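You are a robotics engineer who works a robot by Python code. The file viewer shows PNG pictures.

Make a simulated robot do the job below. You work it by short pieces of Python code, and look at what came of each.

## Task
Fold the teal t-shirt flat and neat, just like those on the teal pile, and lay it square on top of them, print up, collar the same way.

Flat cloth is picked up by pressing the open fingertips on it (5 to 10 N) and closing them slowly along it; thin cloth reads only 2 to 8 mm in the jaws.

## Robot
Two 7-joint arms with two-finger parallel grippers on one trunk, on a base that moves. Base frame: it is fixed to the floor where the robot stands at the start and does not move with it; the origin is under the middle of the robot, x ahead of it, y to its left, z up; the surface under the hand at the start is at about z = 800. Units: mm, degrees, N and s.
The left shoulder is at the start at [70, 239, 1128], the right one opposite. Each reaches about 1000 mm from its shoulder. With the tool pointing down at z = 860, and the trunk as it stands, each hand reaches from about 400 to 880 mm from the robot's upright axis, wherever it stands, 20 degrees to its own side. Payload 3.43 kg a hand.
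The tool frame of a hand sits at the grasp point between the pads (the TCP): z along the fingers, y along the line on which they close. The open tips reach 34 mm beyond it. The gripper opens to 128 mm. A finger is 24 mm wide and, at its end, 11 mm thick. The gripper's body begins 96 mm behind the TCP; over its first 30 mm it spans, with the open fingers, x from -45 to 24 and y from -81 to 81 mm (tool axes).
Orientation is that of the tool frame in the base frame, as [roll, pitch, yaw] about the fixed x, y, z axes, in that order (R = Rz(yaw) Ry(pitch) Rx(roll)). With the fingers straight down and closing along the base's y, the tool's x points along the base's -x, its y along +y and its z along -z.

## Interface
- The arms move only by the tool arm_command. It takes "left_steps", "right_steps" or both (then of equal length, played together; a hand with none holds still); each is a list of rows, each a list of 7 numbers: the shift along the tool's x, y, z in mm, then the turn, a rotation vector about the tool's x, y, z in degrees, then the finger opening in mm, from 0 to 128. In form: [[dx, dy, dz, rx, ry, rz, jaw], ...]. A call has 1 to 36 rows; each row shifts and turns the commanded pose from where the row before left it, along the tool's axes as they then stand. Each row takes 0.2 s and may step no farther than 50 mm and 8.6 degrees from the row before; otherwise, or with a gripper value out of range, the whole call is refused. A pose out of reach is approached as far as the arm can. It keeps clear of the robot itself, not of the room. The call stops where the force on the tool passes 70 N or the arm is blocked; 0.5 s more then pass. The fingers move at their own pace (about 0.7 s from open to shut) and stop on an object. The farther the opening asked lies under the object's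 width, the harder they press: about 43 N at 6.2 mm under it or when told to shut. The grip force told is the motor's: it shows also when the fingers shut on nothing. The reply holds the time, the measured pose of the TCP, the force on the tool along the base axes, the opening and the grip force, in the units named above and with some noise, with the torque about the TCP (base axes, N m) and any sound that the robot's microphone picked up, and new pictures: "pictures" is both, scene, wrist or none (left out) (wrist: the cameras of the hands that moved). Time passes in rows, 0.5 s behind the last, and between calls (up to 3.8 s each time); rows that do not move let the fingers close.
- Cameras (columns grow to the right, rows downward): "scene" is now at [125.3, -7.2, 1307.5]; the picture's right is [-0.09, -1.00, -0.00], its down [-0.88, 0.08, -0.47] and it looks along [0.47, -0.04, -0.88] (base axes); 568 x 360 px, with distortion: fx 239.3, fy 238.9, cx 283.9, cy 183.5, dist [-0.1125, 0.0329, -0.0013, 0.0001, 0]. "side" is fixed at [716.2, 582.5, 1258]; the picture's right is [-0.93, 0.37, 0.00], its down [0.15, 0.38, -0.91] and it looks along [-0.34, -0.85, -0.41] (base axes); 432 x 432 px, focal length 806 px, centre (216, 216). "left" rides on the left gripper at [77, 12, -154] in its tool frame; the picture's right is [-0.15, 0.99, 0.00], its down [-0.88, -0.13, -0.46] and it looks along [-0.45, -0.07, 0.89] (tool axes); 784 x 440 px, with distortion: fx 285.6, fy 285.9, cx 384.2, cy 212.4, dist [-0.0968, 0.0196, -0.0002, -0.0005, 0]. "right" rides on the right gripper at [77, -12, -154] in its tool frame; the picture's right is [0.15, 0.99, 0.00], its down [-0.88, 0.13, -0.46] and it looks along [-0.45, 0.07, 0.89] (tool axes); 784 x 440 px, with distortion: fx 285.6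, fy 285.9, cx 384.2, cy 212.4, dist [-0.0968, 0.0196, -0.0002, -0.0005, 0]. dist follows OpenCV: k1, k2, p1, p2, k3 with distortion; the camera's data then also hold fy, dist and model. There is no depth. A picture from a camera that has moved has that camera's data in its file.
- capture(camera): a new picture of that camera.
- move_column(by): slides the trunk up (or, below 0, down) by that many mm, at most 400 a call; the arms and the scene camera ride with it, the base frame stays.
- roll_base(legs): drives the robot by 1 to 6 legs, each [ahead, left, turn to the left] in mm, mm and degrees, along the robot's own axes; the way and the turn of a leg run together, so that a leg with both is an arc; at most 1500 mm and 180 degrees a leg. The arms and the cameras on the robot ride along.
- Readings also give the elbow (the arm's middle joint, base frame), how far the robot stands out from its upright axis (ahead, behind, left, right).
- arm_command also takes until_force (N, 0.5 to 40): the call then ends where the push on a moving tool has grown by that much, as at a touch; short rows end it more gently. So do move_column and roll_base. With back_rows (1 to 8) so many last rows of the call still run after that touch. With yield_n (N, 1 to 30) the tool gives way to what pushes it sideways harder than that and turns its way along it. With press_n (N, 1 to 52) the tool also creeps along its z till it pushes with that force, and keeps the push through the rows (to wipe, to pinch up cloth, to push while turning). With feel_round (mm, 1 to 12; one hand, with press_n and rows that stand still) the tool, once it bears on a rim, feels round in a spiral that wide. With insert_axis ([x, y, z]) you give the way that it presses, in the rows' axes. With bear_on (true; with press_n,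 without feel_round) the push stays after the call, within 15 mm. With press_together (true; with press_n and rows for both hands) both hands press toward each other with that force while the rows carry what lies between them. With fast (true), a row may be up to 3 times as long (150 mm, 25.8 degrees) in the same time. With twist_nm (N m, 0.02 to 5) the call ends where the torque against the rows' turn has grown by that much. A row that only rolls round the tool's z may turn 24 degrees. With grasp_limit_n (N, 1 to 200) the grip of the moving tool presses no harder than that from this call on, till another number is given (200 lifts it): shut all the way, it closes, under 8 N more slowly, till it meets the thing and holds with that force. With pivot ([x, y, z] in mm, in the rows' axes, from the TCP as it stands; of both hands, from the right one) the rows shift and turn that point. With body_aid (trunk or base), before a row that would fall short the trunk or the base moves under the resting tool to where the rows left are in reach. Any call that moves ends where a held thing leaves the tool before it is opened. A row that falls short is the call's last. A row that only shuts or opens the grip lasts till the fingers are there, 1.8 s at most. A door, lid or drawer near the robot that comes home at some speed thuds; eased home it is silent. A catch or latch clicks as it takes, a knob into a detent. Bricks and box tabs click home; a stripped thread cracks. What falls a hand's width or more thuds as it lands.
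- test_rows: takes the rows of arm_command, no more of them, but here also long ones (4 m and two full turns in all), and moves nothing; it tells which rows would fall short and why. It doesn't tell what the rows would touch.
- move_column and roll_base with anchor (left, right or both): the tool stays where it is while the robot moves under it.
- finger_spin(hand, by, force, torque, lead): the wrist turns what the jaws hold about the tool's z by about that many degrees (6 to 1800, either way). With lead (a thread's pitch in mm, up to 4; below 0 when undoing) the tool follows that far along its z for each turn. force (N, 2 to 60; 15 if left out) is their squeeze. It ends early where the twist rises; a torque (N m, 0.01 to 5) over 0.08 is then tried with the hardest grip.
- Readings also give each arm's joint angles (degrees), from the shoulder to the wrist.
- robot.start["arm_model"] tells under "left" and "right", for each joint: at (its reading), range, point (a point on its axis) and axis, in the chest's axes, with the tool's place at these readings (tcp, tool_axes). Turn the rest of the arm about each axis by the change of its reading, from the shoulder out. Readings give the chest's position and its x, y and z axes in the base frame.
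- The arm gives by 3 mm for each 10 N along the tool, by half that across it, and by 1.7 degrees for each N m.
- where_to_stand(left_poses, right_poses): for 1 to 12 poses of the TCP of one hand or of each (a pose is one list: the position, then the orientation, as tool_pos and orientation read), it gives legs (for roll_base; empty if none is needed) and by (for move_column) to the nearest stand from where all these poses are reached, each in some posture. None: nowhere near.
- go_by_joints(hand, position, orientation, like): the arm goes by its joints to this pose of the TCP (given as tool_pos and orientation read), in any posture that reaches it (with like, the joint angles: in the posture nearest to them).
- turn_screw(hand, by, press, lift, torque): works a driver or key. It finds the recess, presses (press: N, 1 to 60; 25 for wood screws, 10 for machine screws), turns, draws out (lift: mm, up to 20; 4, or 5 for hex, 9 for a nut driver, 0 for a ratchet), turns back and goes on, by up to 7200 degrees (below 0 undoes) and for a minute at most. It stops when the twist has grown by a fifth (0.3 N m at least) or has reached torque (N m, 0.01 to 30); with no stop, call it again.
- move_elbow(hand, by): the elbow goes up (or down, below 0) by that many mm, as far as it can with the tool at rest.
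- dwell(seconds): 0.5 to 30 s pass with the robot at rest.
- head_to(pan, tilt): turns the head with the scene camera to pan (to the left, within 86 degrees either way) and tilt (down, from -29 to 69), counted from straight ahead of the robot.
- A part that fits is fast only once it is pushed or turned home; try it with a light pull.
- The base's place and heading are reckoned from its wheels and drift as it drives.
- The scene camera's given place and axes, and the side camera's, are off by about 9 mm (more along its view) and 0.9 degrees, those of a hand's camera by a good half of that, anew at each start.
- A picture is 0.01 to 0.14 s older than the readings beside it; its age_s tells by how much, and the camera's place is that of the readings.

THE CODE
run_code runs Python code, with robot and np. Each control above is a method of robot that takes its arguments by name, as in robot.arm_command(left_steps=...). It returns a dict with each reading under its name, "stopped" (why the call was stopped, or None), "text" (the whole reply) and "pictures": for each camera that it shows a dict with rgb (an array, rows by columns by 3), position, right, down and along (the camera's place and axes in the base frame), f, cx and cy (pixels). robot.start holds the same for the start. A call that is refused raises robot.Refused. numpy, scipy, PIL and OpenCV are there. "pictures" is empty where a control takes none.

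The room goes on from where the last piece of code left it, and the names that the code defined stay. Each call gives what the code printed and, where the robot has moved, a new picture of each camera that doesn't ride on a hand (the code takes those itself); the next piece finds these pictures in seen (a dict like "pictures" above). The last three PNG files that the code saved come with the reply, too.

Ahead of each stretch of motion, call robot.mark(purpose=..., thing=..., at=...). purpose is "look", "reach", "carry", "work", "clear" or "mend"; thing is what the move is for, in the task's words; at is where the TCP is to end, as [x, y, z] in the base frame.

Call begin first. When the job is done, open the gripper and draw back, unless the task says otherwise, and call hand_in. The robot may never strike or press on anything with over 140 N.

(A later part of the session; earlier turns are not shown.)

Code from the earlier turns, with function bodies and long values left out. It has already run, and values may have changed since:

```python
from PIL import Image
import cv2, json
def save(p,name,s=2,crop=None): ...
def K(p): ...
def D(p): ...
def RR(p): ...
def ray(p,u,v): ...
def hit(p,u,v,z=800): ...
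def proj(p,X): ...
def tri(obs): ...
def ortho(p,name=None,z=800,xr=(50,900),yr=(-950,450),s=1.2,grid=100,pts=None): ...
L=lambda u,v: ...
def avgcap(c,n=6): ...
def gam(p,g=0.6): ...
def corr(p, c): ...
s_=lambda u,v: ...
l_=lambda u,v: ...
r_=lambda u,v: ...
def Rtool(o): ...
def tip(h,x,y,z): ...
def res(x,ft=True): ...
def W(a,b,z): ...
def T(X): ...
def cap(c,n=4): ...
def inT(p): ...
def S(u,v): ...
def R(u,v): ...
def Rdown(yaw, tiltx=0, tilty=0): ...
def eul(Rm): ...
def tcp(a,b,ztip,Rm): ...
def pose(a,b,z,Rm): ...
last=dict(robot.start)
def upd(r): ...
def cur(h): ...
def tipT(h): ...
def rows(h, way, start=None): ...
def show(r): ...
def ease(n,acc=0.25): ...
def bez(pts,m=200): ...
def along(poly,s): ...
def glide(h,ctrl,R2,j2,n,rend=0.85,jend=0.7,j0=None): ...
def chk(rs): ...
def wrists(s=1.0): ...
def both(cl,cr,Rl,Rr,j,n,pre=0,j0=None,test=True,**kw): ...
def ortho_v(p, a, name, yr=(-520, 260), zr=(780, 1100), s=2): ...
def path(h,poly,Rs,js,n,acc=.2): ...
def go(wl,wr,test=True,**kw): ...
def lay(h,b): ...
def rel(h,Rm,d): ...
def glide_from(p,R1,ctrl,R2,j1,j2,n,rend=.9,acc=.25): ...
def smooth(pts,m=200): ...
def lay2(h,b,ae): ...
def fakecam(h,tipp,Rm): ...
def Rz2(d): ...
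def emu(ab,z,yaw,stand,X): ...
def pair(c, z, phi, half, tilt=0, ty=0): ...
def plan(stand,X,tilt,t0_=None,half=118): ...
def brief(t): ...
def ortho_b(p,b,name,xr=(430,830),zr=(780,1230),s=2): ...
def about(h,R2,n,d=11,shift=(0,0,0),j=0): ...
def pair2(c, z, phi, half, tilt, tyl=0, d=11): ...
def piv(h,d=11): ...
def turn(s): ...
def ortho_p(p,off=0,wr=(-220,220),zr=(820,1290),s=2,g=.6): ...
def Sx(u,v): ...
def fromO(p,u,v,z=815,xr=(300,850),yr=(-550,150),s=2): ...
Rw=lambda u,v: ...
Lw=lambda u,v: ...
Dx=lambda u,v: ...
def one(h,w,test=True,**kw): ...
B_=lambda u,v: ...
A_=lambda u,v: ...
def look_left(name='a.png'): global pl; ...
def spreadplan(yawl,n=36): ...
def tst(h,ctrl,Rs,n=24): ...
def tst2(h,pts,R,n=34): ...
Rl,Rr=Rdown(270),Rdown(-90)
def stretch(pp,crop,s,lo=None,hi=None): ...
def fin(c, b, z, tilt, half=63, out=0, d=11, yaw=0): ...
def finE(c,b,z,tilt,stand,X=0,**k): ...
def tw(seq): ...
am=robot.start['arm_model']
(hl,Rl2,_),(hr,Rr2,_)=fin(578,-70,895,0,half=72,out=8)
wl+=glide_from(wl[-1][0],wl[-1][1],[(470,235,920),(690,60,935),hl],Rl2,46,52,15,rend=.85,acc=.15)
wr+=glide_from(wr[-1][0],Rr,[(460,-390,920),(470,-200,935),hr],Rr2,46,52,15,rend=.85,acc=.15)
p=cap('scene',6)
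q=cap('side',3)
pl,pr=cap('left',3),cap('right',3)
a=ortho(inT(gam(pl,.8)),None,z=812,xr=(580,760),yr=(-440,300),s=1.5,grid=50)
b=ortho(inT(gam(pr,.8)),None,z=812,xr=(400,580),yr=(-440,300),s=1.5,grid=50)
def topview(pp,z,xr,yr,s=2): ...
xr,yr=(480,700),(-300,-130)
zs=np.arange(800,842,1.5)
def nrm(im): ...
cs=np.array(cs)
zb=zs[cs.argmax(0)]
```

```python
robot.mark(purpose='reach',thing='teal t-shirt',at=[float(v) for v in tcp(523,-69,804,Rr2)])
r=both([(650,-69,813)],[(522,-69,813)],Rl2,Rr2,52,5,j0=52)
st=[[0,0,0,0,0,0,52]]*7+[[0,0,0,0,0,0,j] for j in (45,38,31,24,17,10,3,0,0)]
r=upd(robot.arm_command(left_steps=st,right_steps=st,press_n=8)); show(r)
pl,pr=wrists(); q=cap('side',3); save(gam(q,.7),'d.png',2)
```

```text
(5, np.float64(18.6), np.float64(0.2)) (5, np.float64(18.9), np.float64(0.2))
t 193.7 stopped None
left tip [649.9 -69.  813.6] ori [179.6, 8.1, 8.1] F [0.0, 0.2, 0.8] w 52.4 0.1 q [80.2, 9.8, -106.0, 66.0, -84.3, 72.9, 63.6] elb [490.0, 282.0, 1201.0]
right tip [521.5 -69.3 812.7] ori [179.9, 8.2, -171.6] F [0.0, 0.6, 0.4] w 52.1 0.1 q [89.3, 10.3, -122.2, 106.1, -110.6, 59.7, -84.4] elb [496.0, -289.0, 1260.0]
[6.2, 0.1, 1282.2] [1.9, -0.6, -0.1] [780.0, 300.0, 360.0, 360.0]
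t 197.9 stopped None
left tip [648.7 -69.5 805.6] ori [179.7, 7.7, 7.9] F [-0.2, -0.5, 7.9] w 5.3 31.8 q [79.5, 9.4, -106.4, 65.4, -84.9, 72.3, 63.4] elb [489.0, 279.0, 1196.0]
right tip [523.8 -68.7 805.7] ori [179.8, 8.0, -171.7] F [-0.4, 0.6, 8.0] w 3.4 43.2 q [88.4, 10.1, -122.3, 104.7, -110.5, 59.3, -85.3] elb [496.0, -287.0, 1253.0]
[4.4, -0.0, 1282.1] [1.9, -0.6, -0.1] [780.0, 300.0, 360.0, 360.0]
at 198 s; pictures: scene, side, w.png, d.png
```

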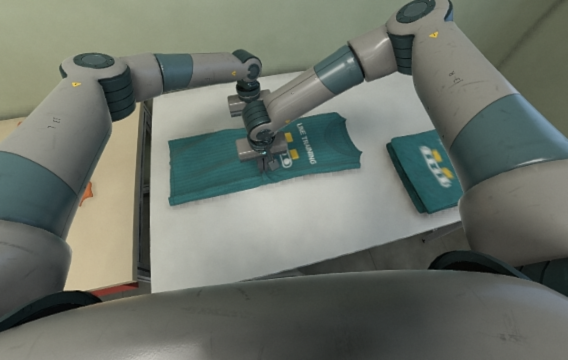

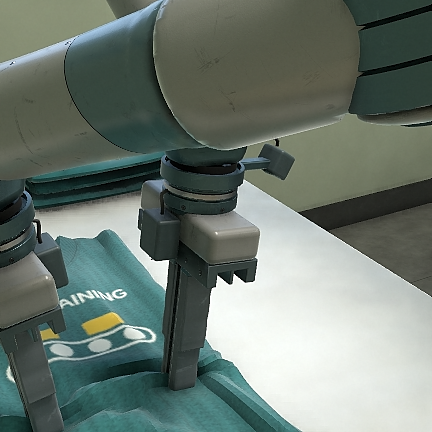

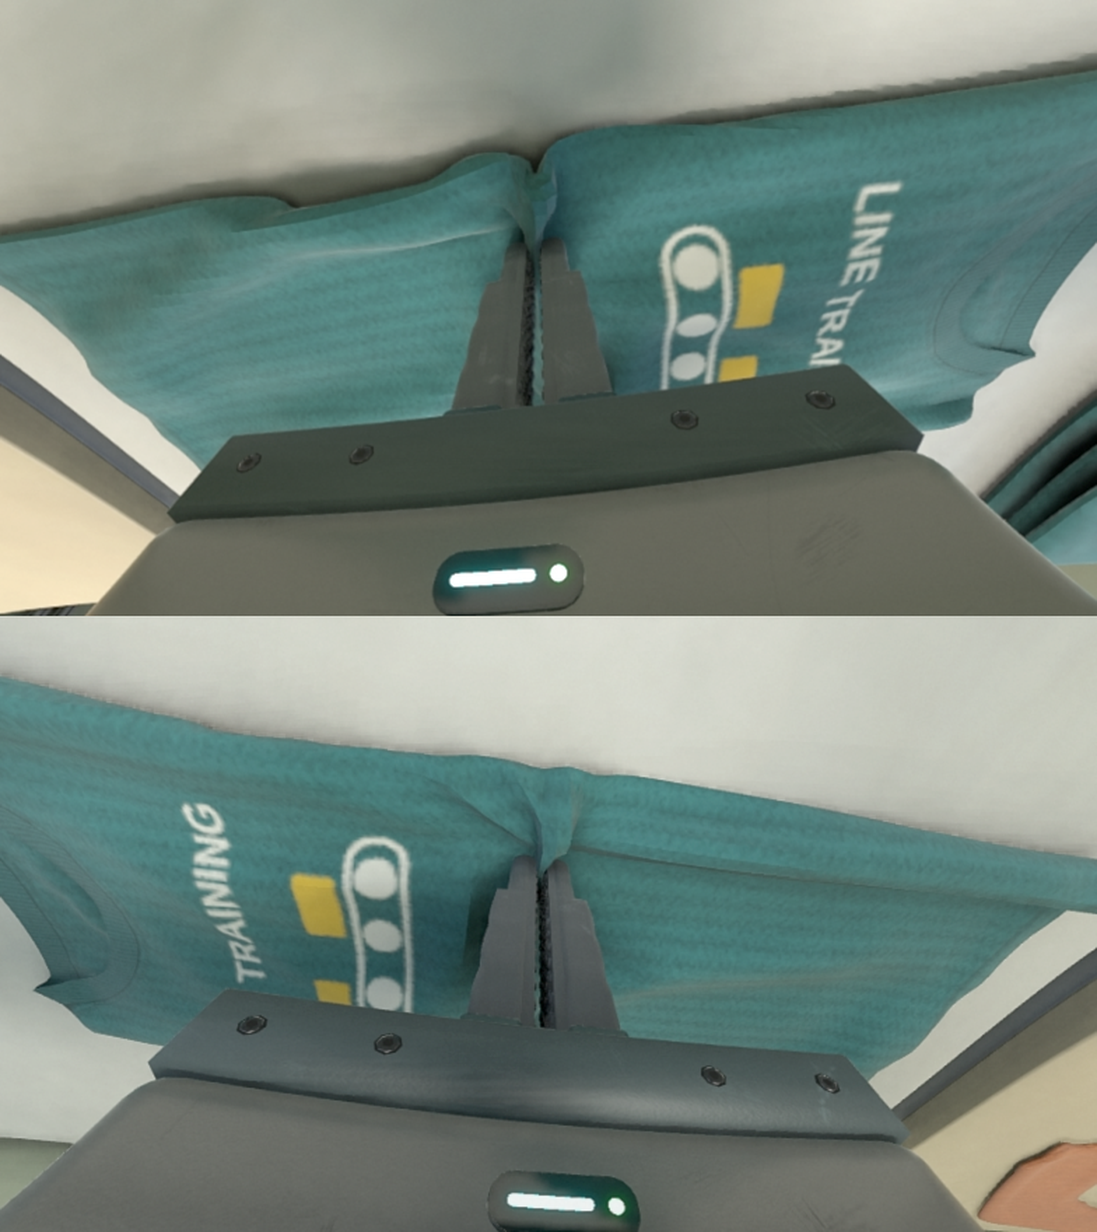

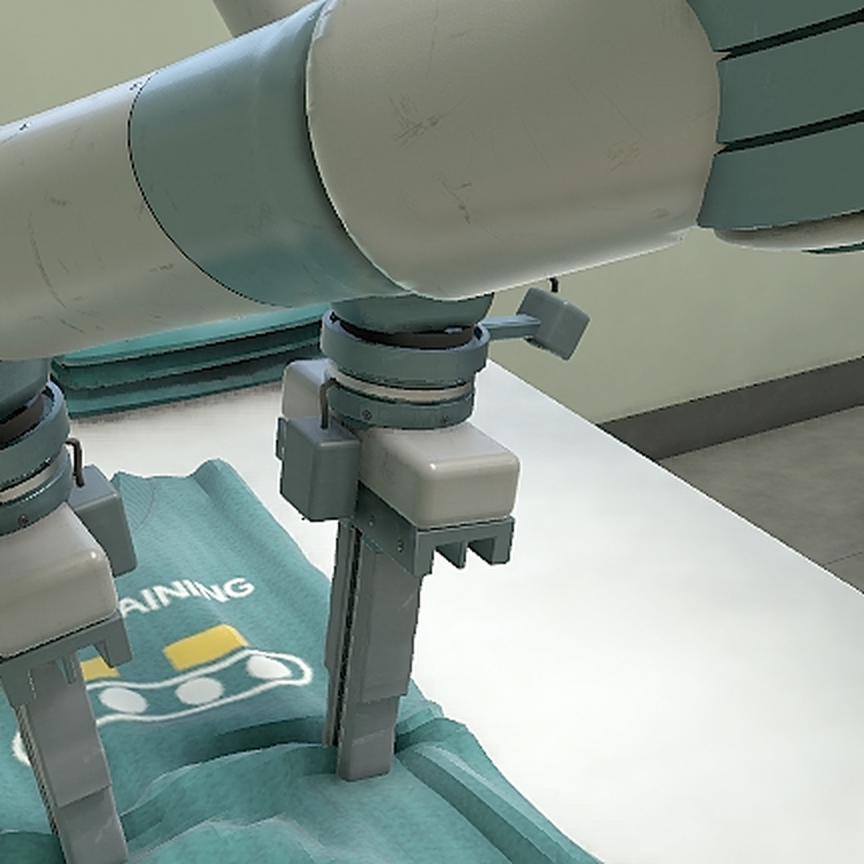

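```python
robot.mark(purpose='carry',thing='teal t-shirt',at=[float(v) for v in tcp(520,-69,920,Rr2)])
r=both([(652,-69,920)],[(520,-69,920)],Rl2,Rr2,0,6,j0=0)
pl,pr=wrists(); q=cap('side',3); save(gam(q,.7),'d.png',2)
p=cap('scene',8); save(gam(p,.65),'s.png',5,crop=(160,100,380,220))
```

```text
(6, np.float64(25.4), np.float64(0.1)) (6, np.float64(25.4), np.float64(0.1))
t 199.7 stopped None
left tip [652.5 -68.5 916.2] ori [180.0, 8.4, 7.9] F [-0.7, -0.3, -1.5] w 5.3 31.3 q [88.1, 12.1, -102.7, 71.9, -80.1, 80.1, 66.2] elb [495.0, 298.0, 1262.0]
right tip [519.8 -69.4 917.2] ori [-179.7, 8.0, -171.7] F [0.6, 0.7, -0.4] w 3.4 42.5 q [99.2, 12.3, -116.7, 112.4, -100.0, 64.4, -86.1] elb [492.0, -302.0, 1336.0]
[6.6, 0.0, 1282.8] [1.9, -0.6, -0.1] [780.0, 300.0, 380.0, 380.0]
at 200 s; pictures: scene, side, w.png, d.png, s.png
```

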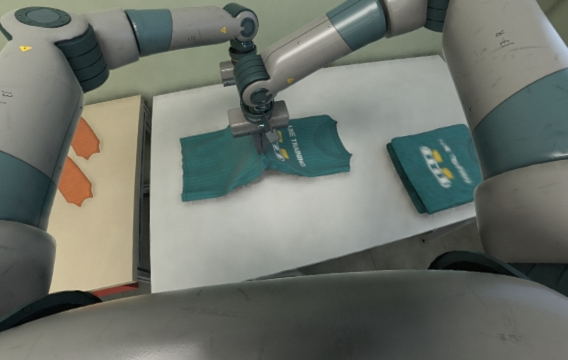

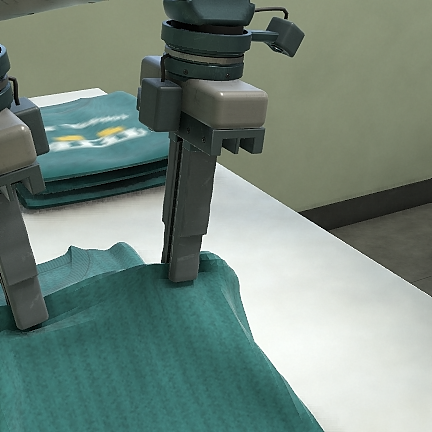

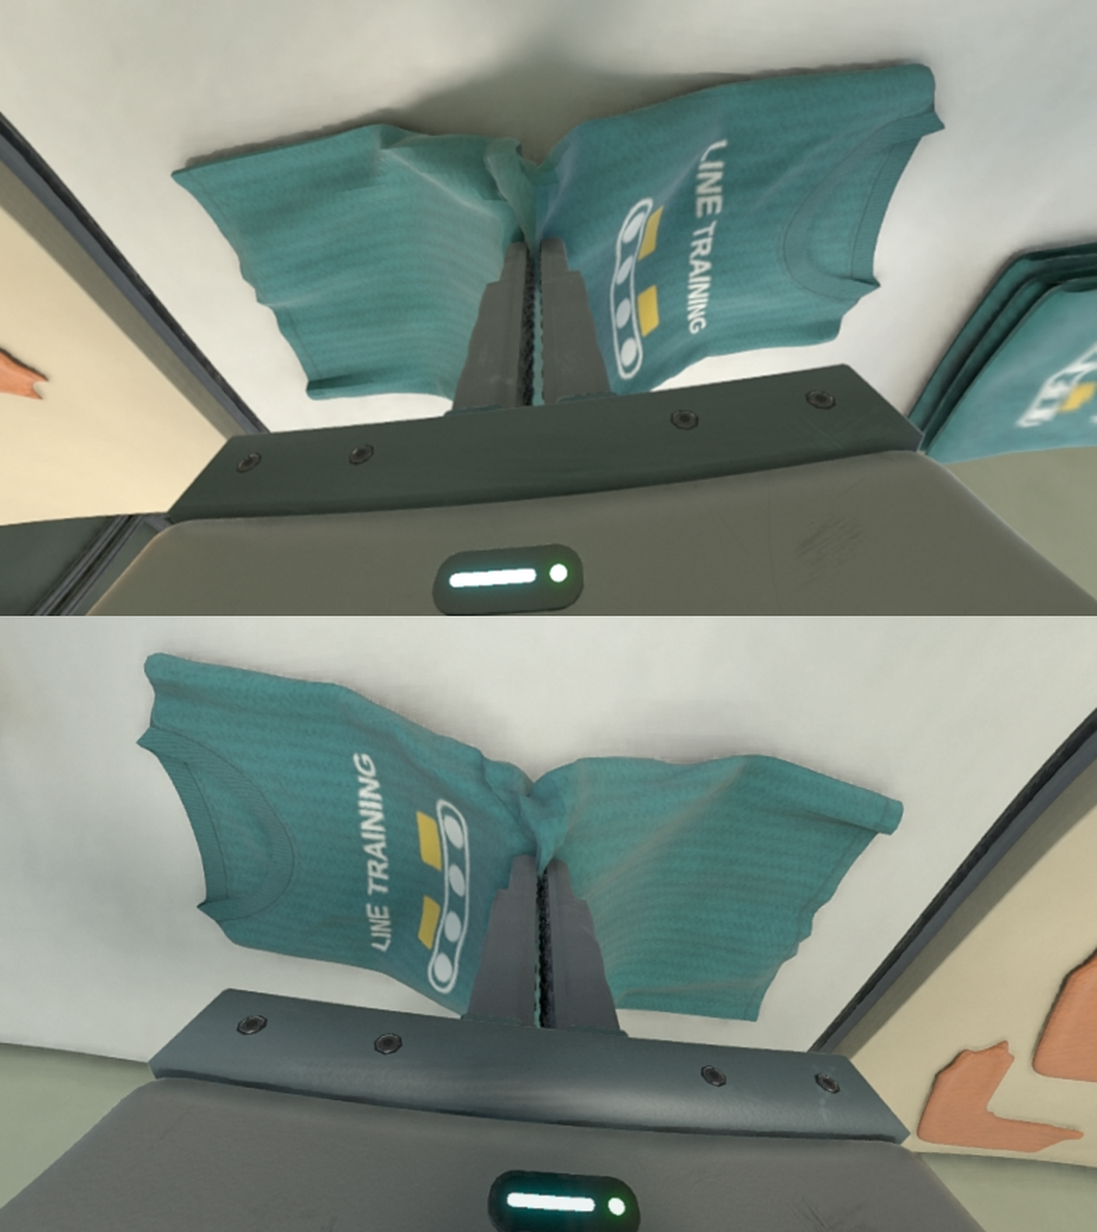

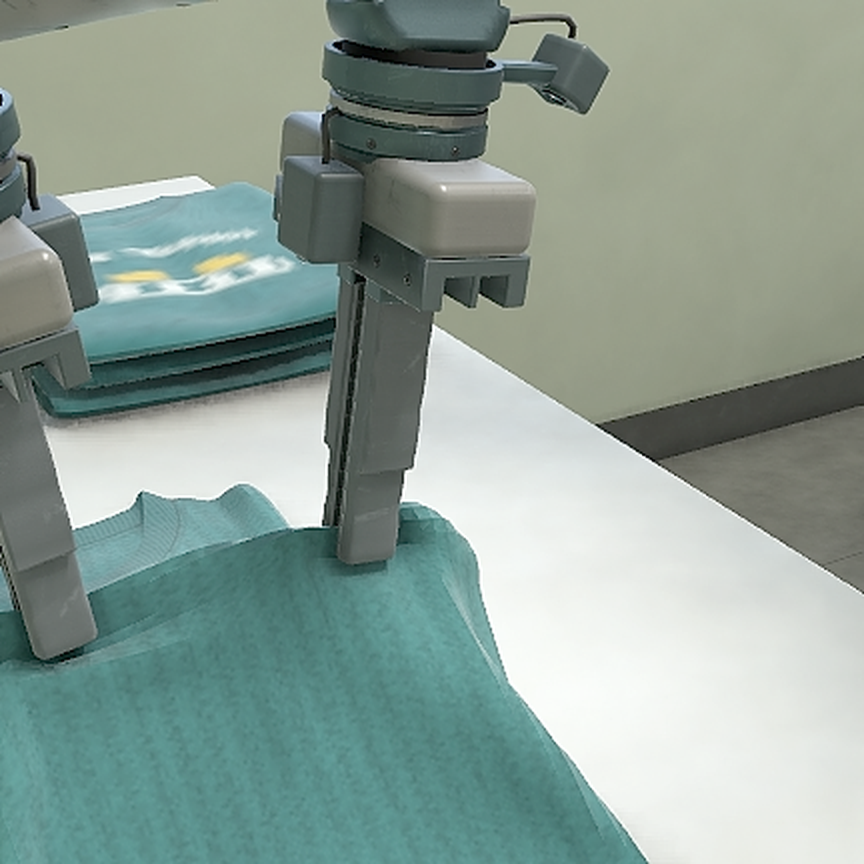

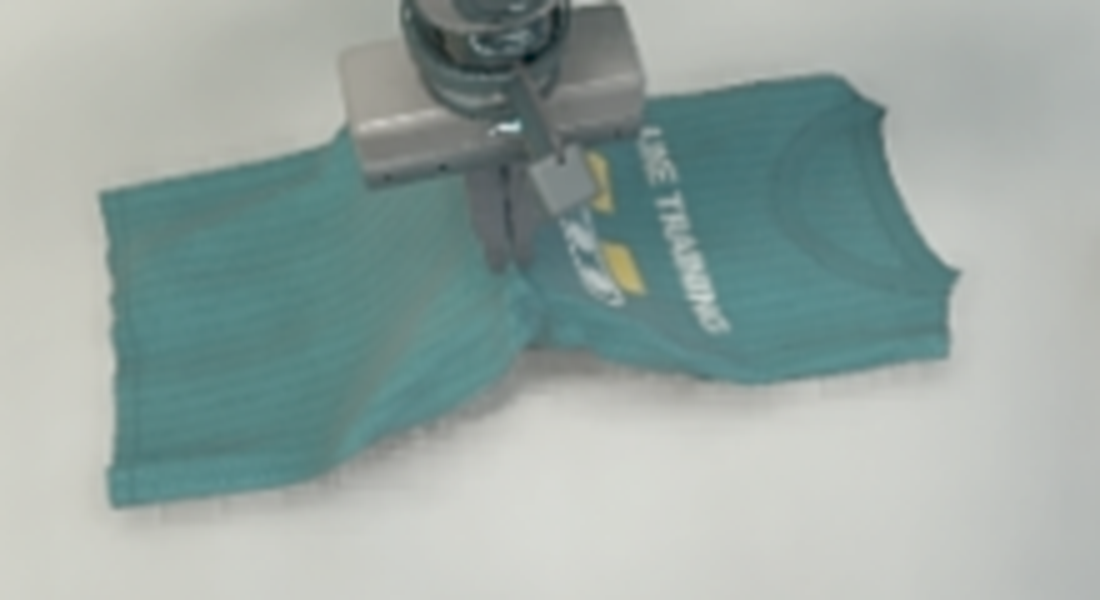

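```python
ortho(inT(gam(p,.75)),'o.png',z=810,xr=(380,880),yr=(-560,320),s=1.3,grid=50)
print('near apex',T(tri([(p,530/5+160,345/5+100),(pr,537/1.4,(781-616)/1.4)])[0]),tri([(p,530/5+160,345/5+100),(pr,537/1.4,(781-616)/1.4)])[1])
save(gam(pr,.7),'z1.png',4,crop=(250,50,530,220))
save(gam(pl,.7),'z2.png',4,crop=(250,50,530,220))
```

```text
near apex [485.5 -74.7 870.2] [1.5, 1.5]
at 200 s; pictures: o.png, z1.png, z2.png
```

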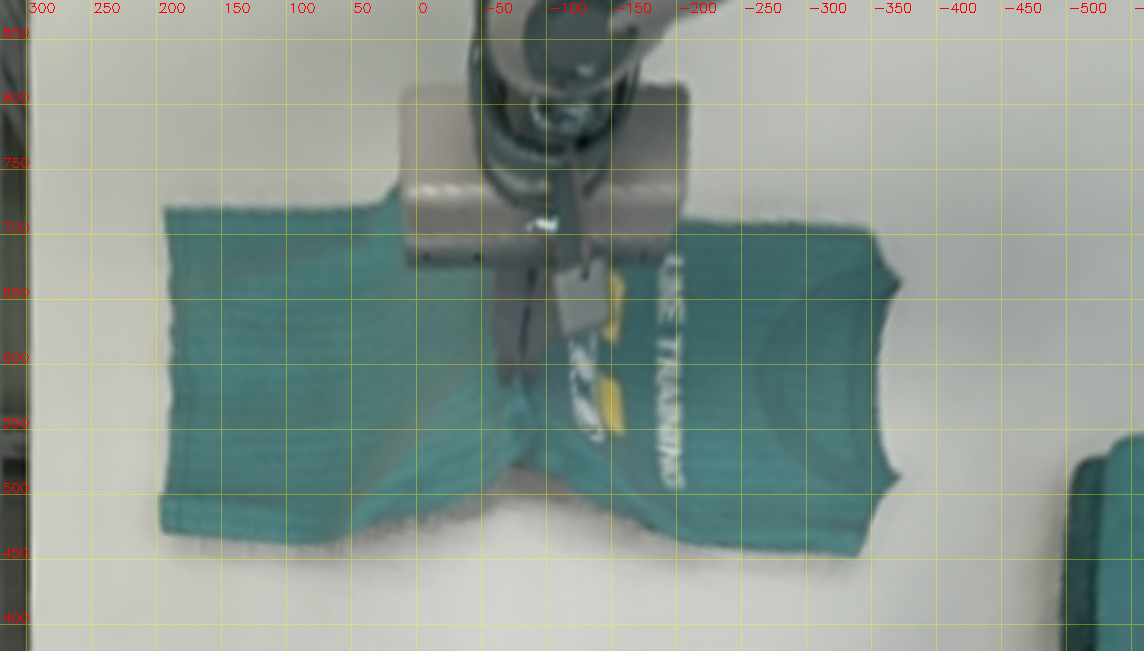

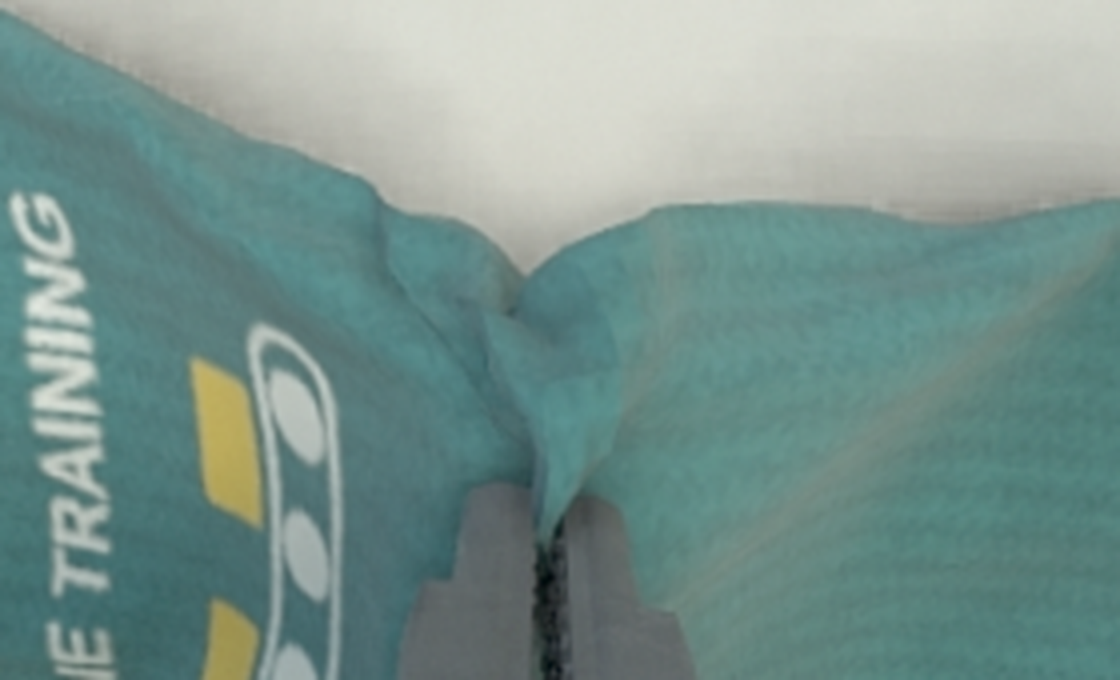

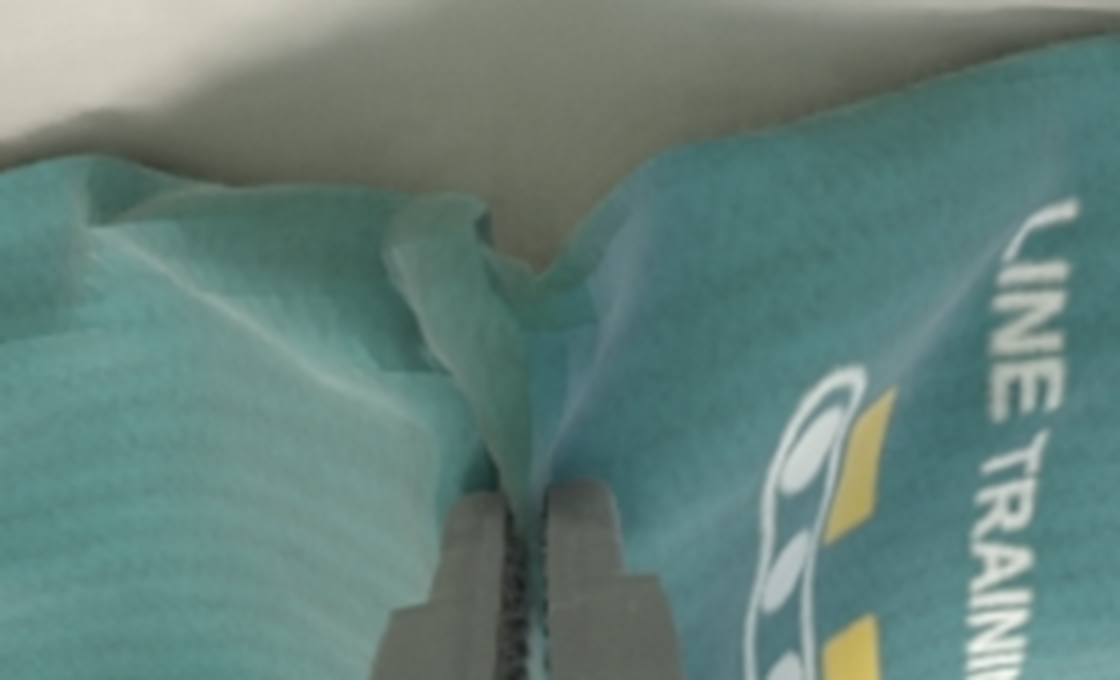

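```python
robot.mark(purpose='mend',thing='teal t-shirt',at=[float(v) for v in tcp(522,-73,845,Rr2)])
r=both([(651,-72,845)],[(521,-72,845)],Rl2,Rr2,0,6,j0=0)
pl,pr=wrists(); q=cap('side',3); save(gam(q,.7),'d.png',2)
p=cap('scene',8); ortho(inT(gam(p,.75)),'o.png',z=810,xr=(380,880),yr=(-560,320),s=1.3,grid=50)
```

```text
(6, np.float64(15.8), np.float64(0.1)) (6, np.float64(16.1), np.float64(0.1))
t 201.4 stopped None
left tip [650.7 -71.2 845.2] ori [179.9, 7.9, 8.4] F [-0.4, -0.3, -0.4] w 5.3 31.4 q [82.4, 10.4, -104.7, 68.2, -83.8, 75.3, 65.4] elb [492.1, 286.0, 1219.0]
right tip [520.8 -71.8 845.1] ori [179.9, 8.1, -171.7] F [0.0, 0.6, 0.3] w 3.4 43.3 q [92.0, 11.5, -120.2, 108.7, -107.8, 61.5, -85.0] elb [496.0, -297.0, 1281.0]
[6.2, 0.1, 1282.8] [1.9, -0.6, -0.1] [780.0, 300.0, 370.0, 370.0]
at 201 s; pictures: scene, side, w.png, d.png, o.png
```

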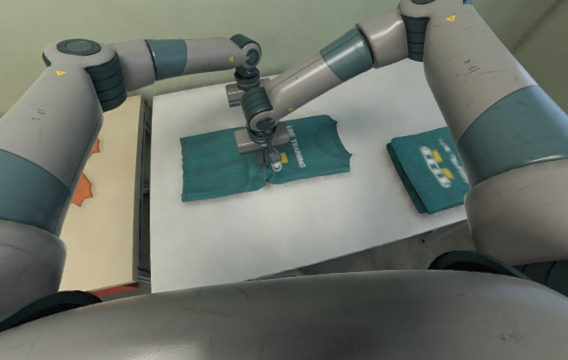

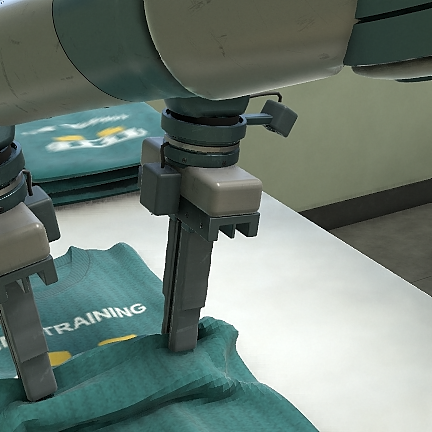

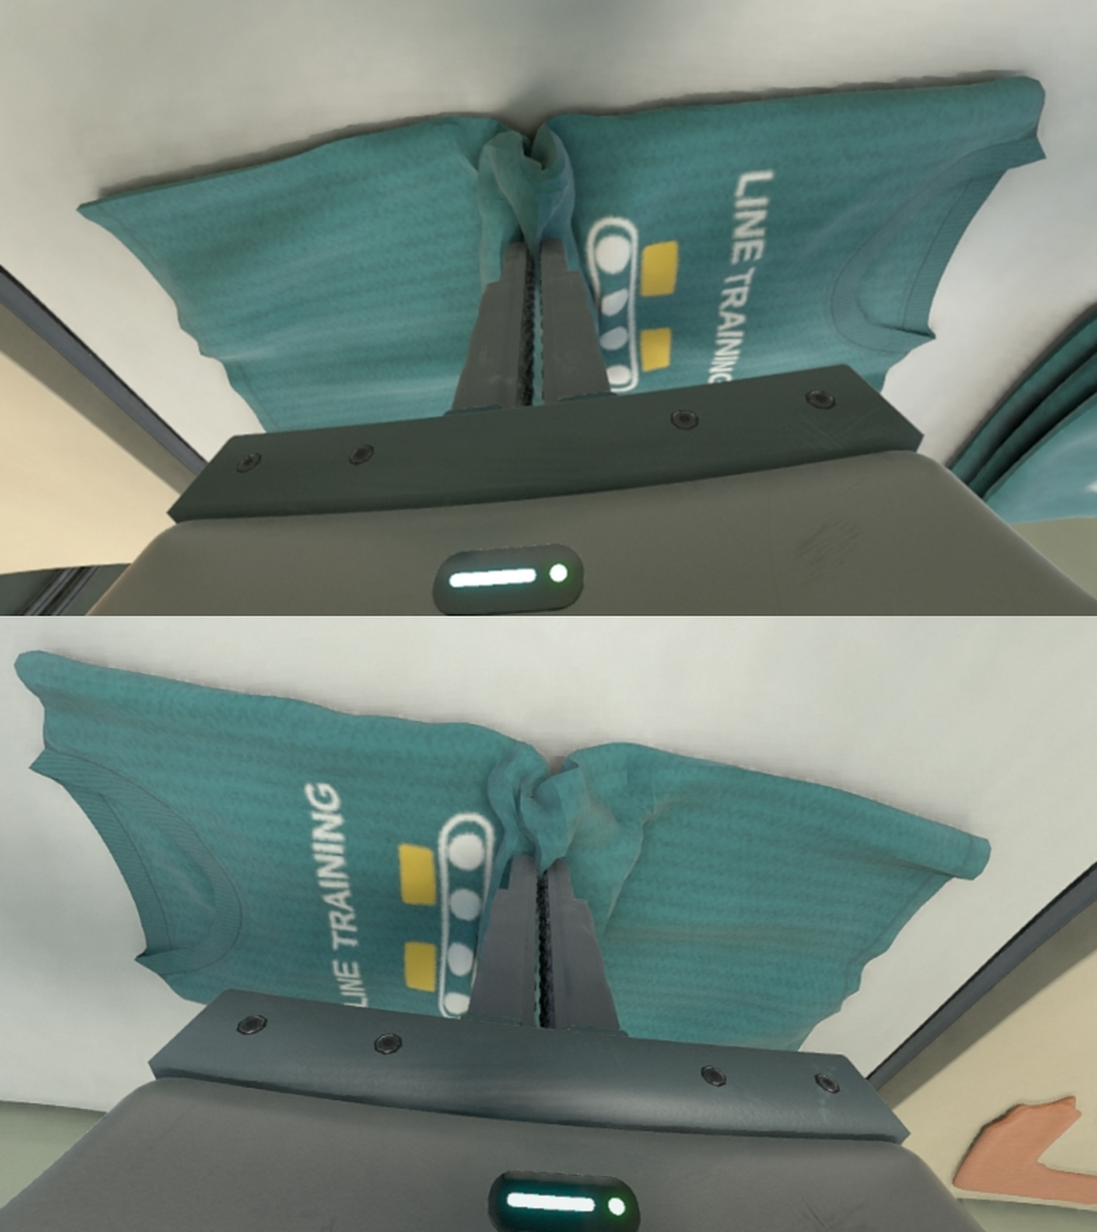

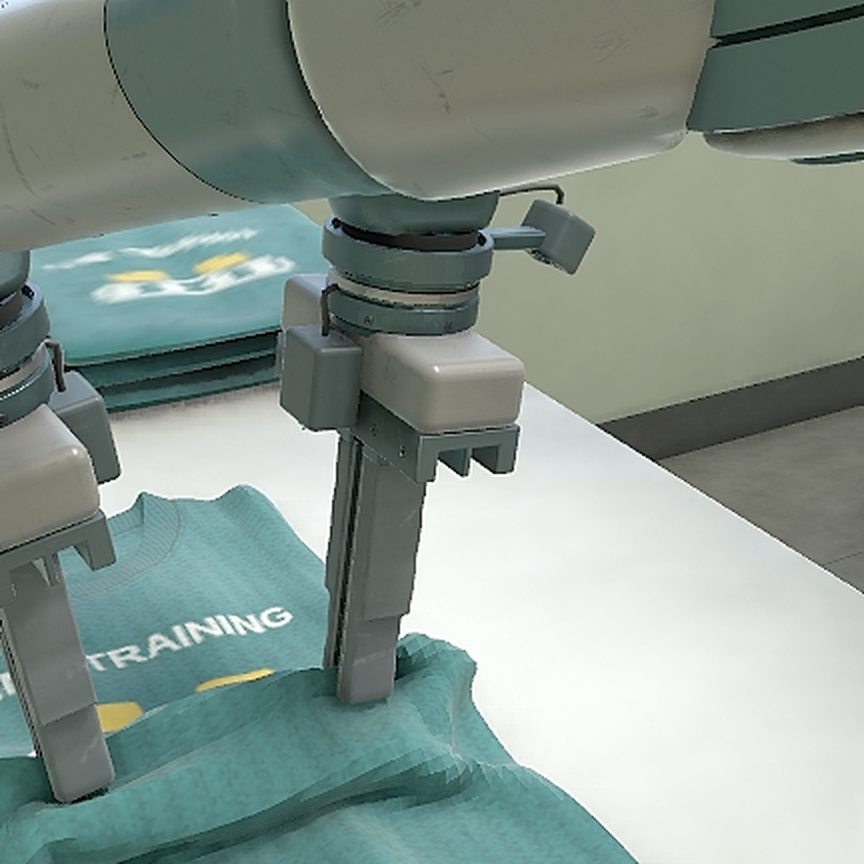

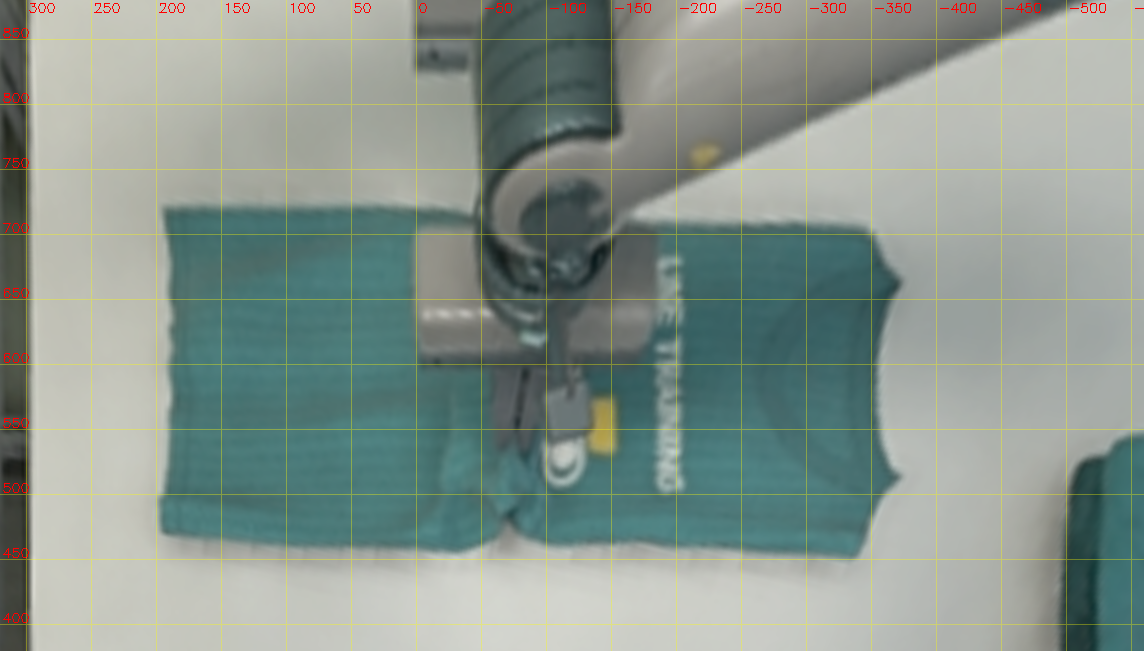

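```python
robot.mark(purpose='mend',thing='teal t-shirt',at=[float(v) for v in tcp(521,-70,811,Rr2)])
L=np.array([651,-71,858.]); 
wl=[((651,-71,851),Rl2,0),(L,Rl2,0)]+[(L,Rl2,0)]*7
wr=[((521,-71,851),Rr2,0),((520,-70,858),Rr2,0),((520,-69,858),Rr2,34),((520,-68,856),Rr2,66),((520,-68,848),Rr2,66),((520,-68,834),Rr2,66),((521,-68,820),Rr2,66),((521,-68,812),Rr2,66),((521,-68,811),Rr2,66)]
r=go(wl,wr)
pl,pr=wrists(); q=cap('side',3); save(gam(q,.7),'d.png',2)
```

```text
(9, np.float64(7.0), np.float64(0.3)) (9, np.float64(14.0), np.float64(0.2))
t 203.7 stopped None
left tip [651.3 -71.5 857.5] ori [179.9, 7.9, 8.4] F [-0.7, 0.5, -0.1] w 5.3 31.8 q [83.8, 10.6, -105.1, 69.0, -82.6, 75.7, 65.6] elb [494.0, 287.0, 1229.0]
right tip [520.8 -68.1 810.9] ori [179.8, 7.9, -171.9] F [-0.1, 0.3, 1.5] w 66.3 0.1 q [89.0, 10.1, -122.1, 105.8, -110.4, 59.7, -84.4] elb [496.0, -288.0, 1258.0]
[6.2, 0.1, 1282.4] [1.9, -0.6, -0.1] [780.0, 300.0, 370.0, 360.0]
at 204 s; pictures: scene, side, w.png, d.png
```

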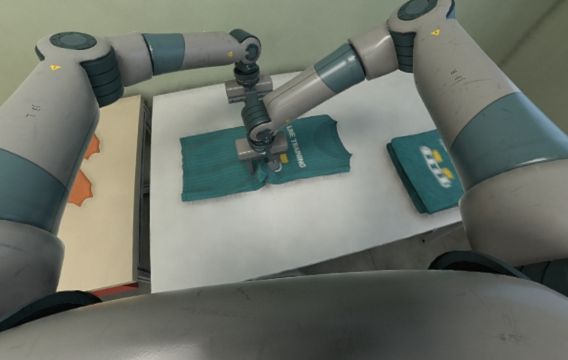

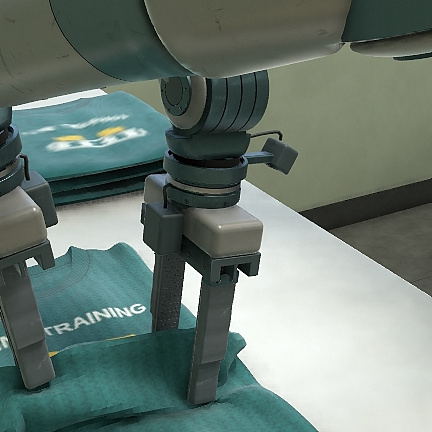

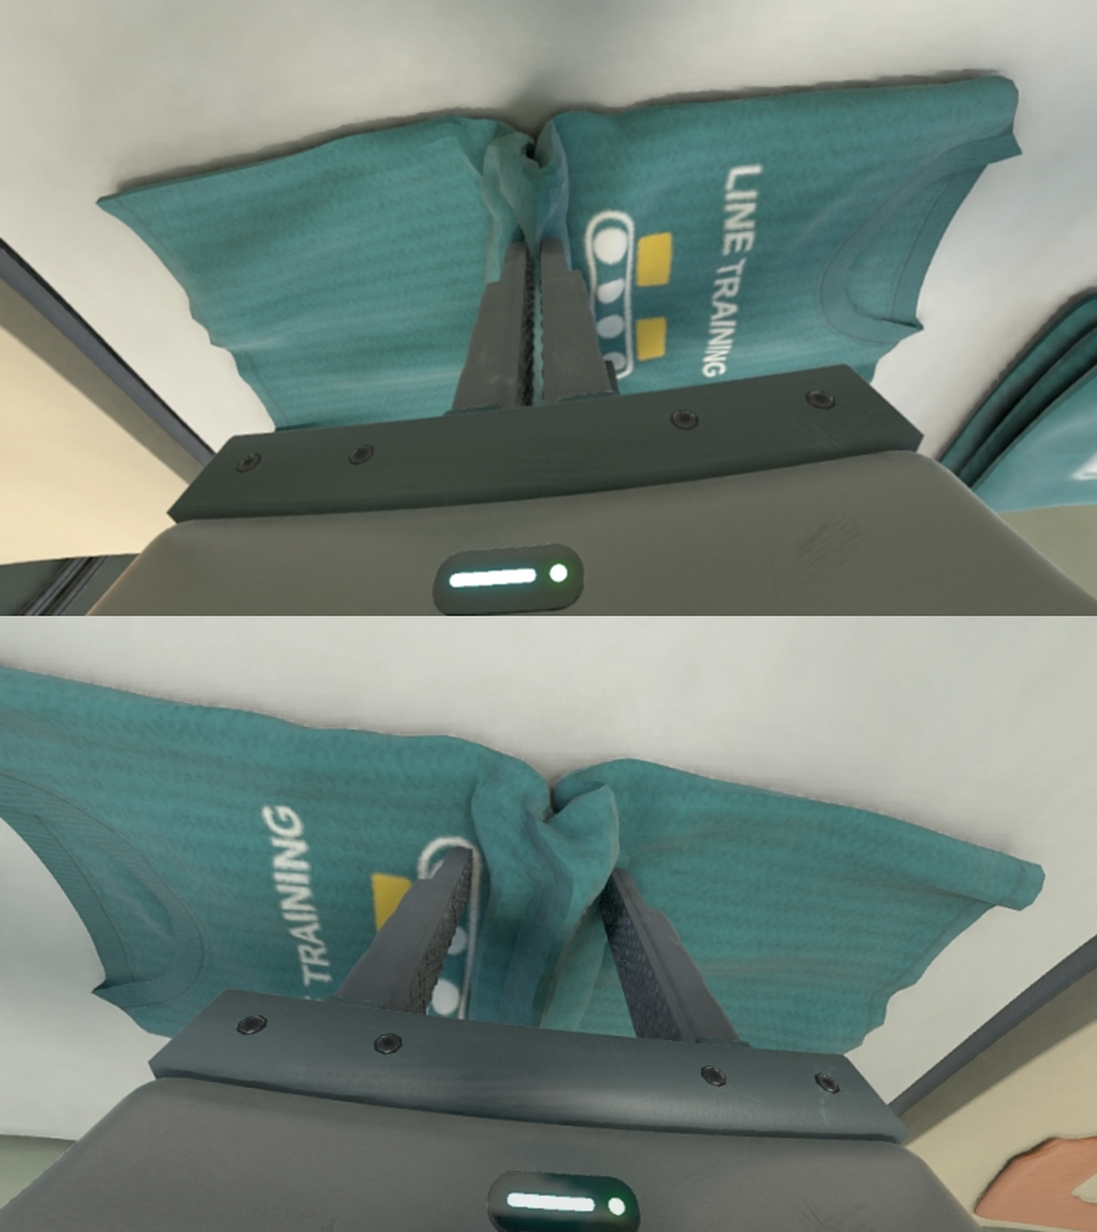

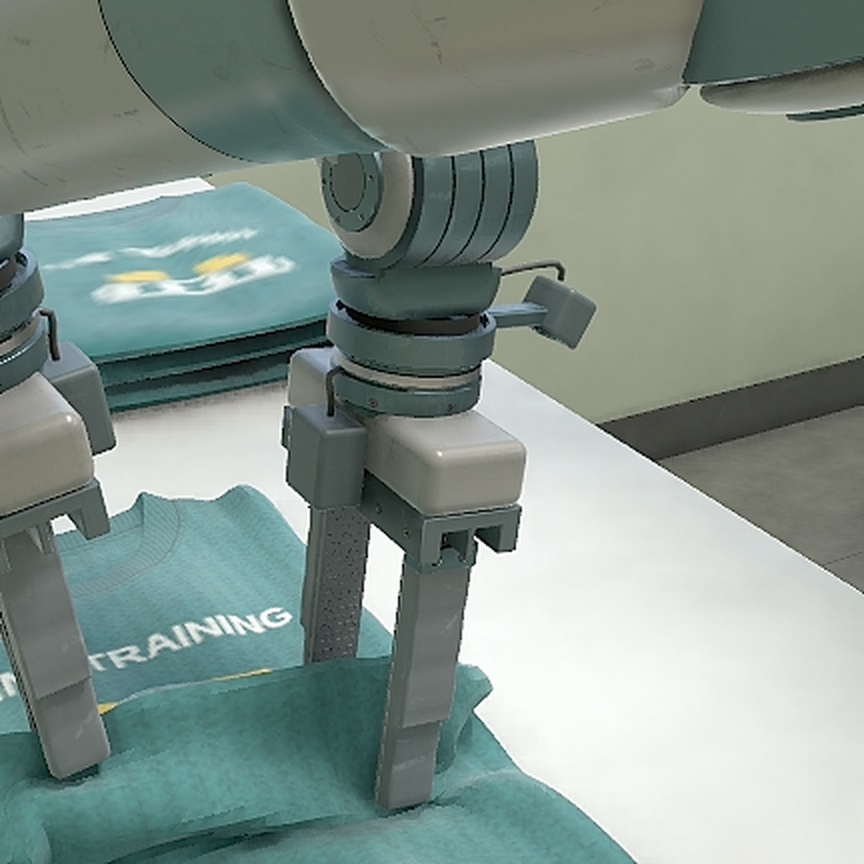

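```python
R_=np.array([521,-68,811.])
js=(58,50,42,34,26,18,10,3,0)
r=go([(L,Rl2,0)]*len(js),[(R_,Rr2,j) for j in js])
if last['right_width']>5.5:
    robot.mark(purpose='mend',thing='teal t-shirt',at=[float(v) for v in tcp(650,-68,812,Rl2)])
    wl=[((651,-70,858),Rl2,34),((651,-69,856),Rl2,66),((651,-68,848),Rl2,66),((651,-68,834),Rl2,66),((650,-68,821),Rl2,66),((650,-68,813),Rl2,66),((650,-68,812),Rl2,66)]
    r=go(wl,[(R_,Rr2,0)]*len(wl))
pl,pr=wrists(); q=cap('side',3); save(gam(q,.7),'d.png',2)
```

```text
(9, np.float64(0.7), np.float64(0.3)) (9, np.float64(0.3), np.float64(0.2))
t 207.8 stopped None
left tip [650.8 -70.9 858.1] ori [-180.0, 8.0, 7.9] F [0.3, 0.4, -0.3] w 5.3 31.4 q [83.9, 10.6, -105.1, 69.1, -82.6, 75.8, 65.2] elb [494.0, 287.0, 1229.0]
right tip [521.1 -67.8 811.4] ori [-179.8, 8.2, -171.8] F [0.3, 0.2, 0.7] w 8.1 33.6 q [89.0, 9.8, -122.1, 105.9, -110.7, 60.2, -83.9] elb [496.0, -285.0, 1258.0]
[6.3, 0.0, 1282.4] [1.9, -0.6, -0.1] [780.0, 300.0, 370.0, 360.0]
(7, np.float64(14.0), np.float64(0.3)) (7, np.float64(0.6), np.float64(0.3))
t 209.6 stopped None
left tip [650.5 -67.9 812. ] ori [-179.9, 8.1, 8.1] F [-0.3, 0.2, -0.7] w 66.0 0.1 q [80.1, 9.6, -106.2, 65.5, -84.4, 73.2, 63.4] elb [490.0, 280.0, 1200.0]
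right tip [521.  -68.5 811. ] ori [-179.9, 7.7, -171.8] F [0.0, 0.7, 1.3] w 8.1 33.5 q [89.0, 10.0, -122.0, 105.6, -110.0, 59.9, -84.7] elb [496.0, -287.0, 1258.0]
[6.2, 0.1, 1282.4] [1.9, -0.6, -0.1] [780.0, 300.0, 360.0, 360.0]
at 210 s; pictures: scene, side, w.png, d.png
```

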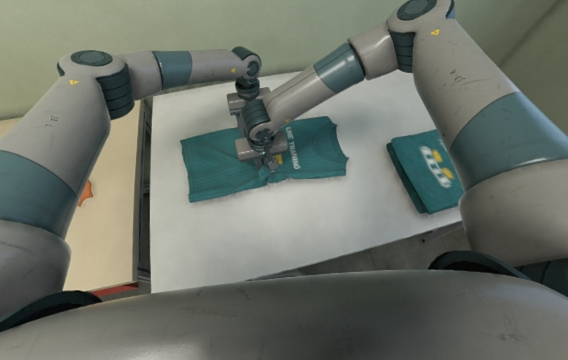

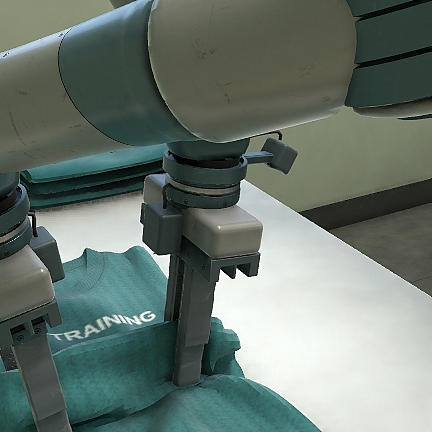

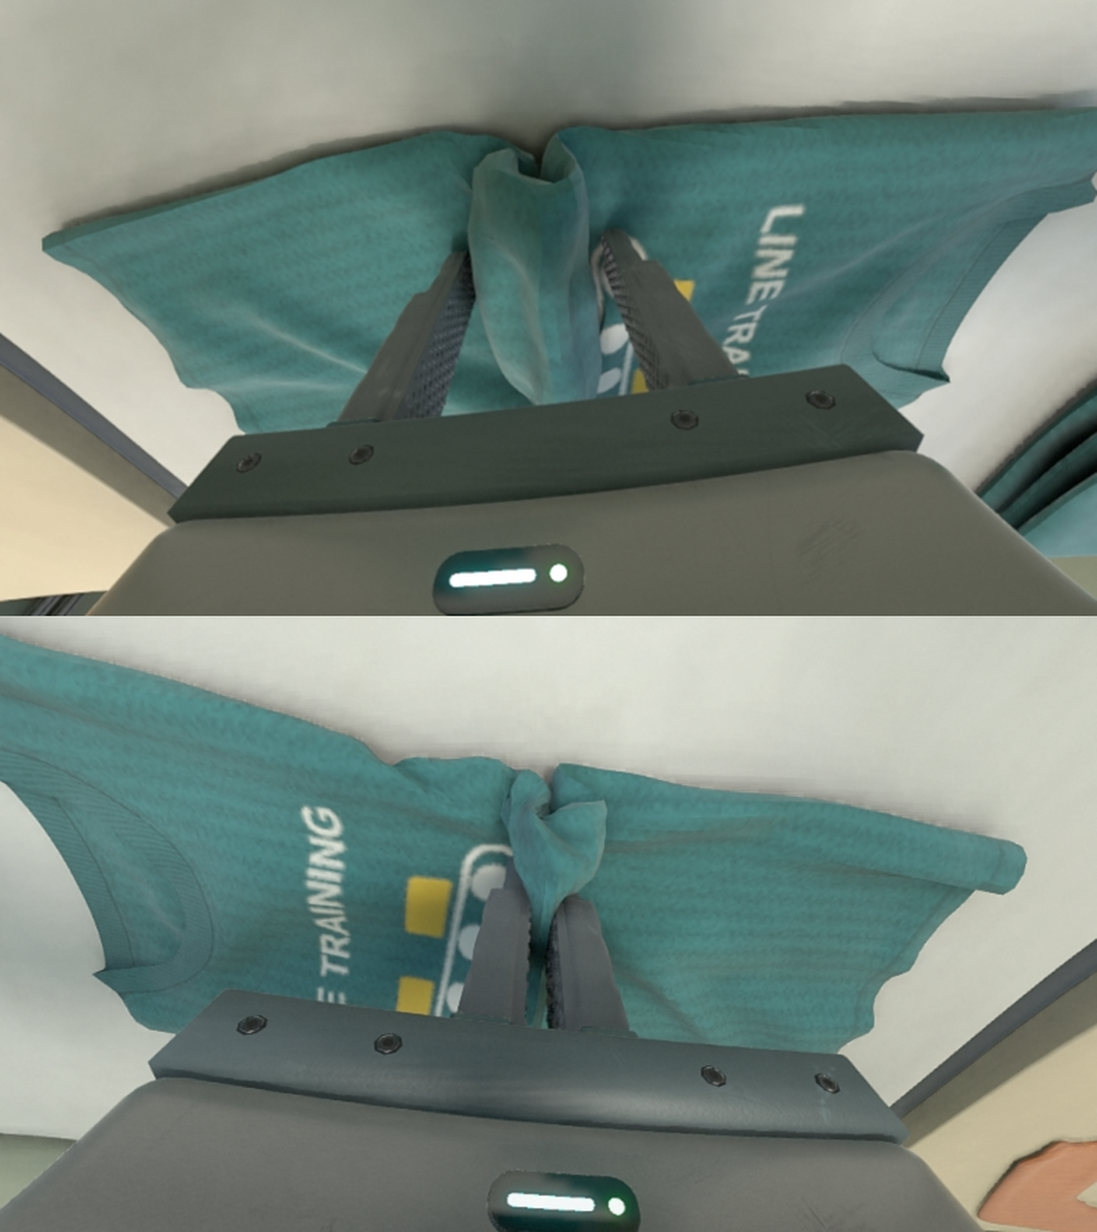

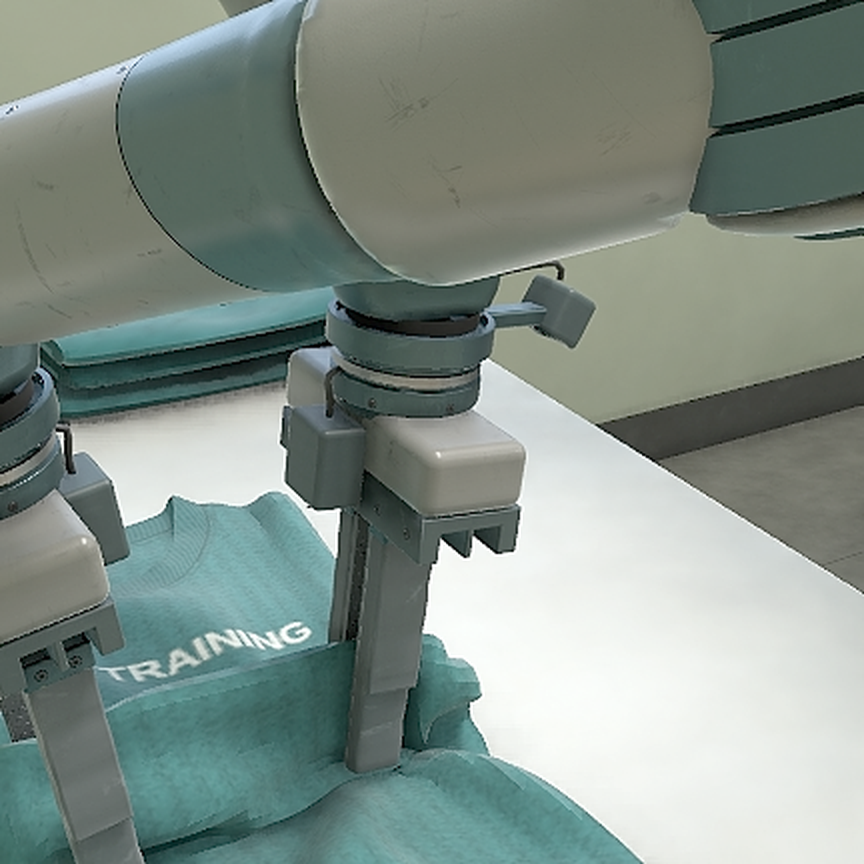

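```python
L_=np.array([650,-68,811.])
r=go([(L_,Rl2,j) for j in js],[(R_,Rr2,0)]*len(js))
pl,pr=wrists(); q=cap('side',3); save(gam(q,.7),'d.png',2)
p=cap('scene',8); ortho(inT(gam(p,.75)),'o.png',z=810,xr=(380,880),yr=(-560,320),s=1.3,grid=50)
```

```text
(9, np.float64(1.2), np.float64(0.2)) (9, np.float64(0.5), np.float64(0.3))
t 213.3 stopped None
left tip [649.4 -68.6 812. ] ori [179.9, 8.1, 8.2] F [-0.3, 0.5, 2.1] w 7.8 35.4 q [80.0, 9.6, -106.1, 65.7, -84.4, 73.1, 63.6] elb [490.0, 280.0, 1200.0]
right tip [520.9 -68.4 810.8] ori [179.7, 8.3, -171.9] F [0.5, 0.4, 2.3] w 8.1 32.7 q [88.8, 10.3, -122.1, 106.0, -111.1, 59.7, -84.0] elb [496.0, -289.0, 1257.0]
[5.8, 0.0, 1282.4] [1.9, -0.6, -0.1] [780.0, 300.0, 360.0, 360.0]
at 213 s; pictures: scene, side, w.png, d.png, o.png
```

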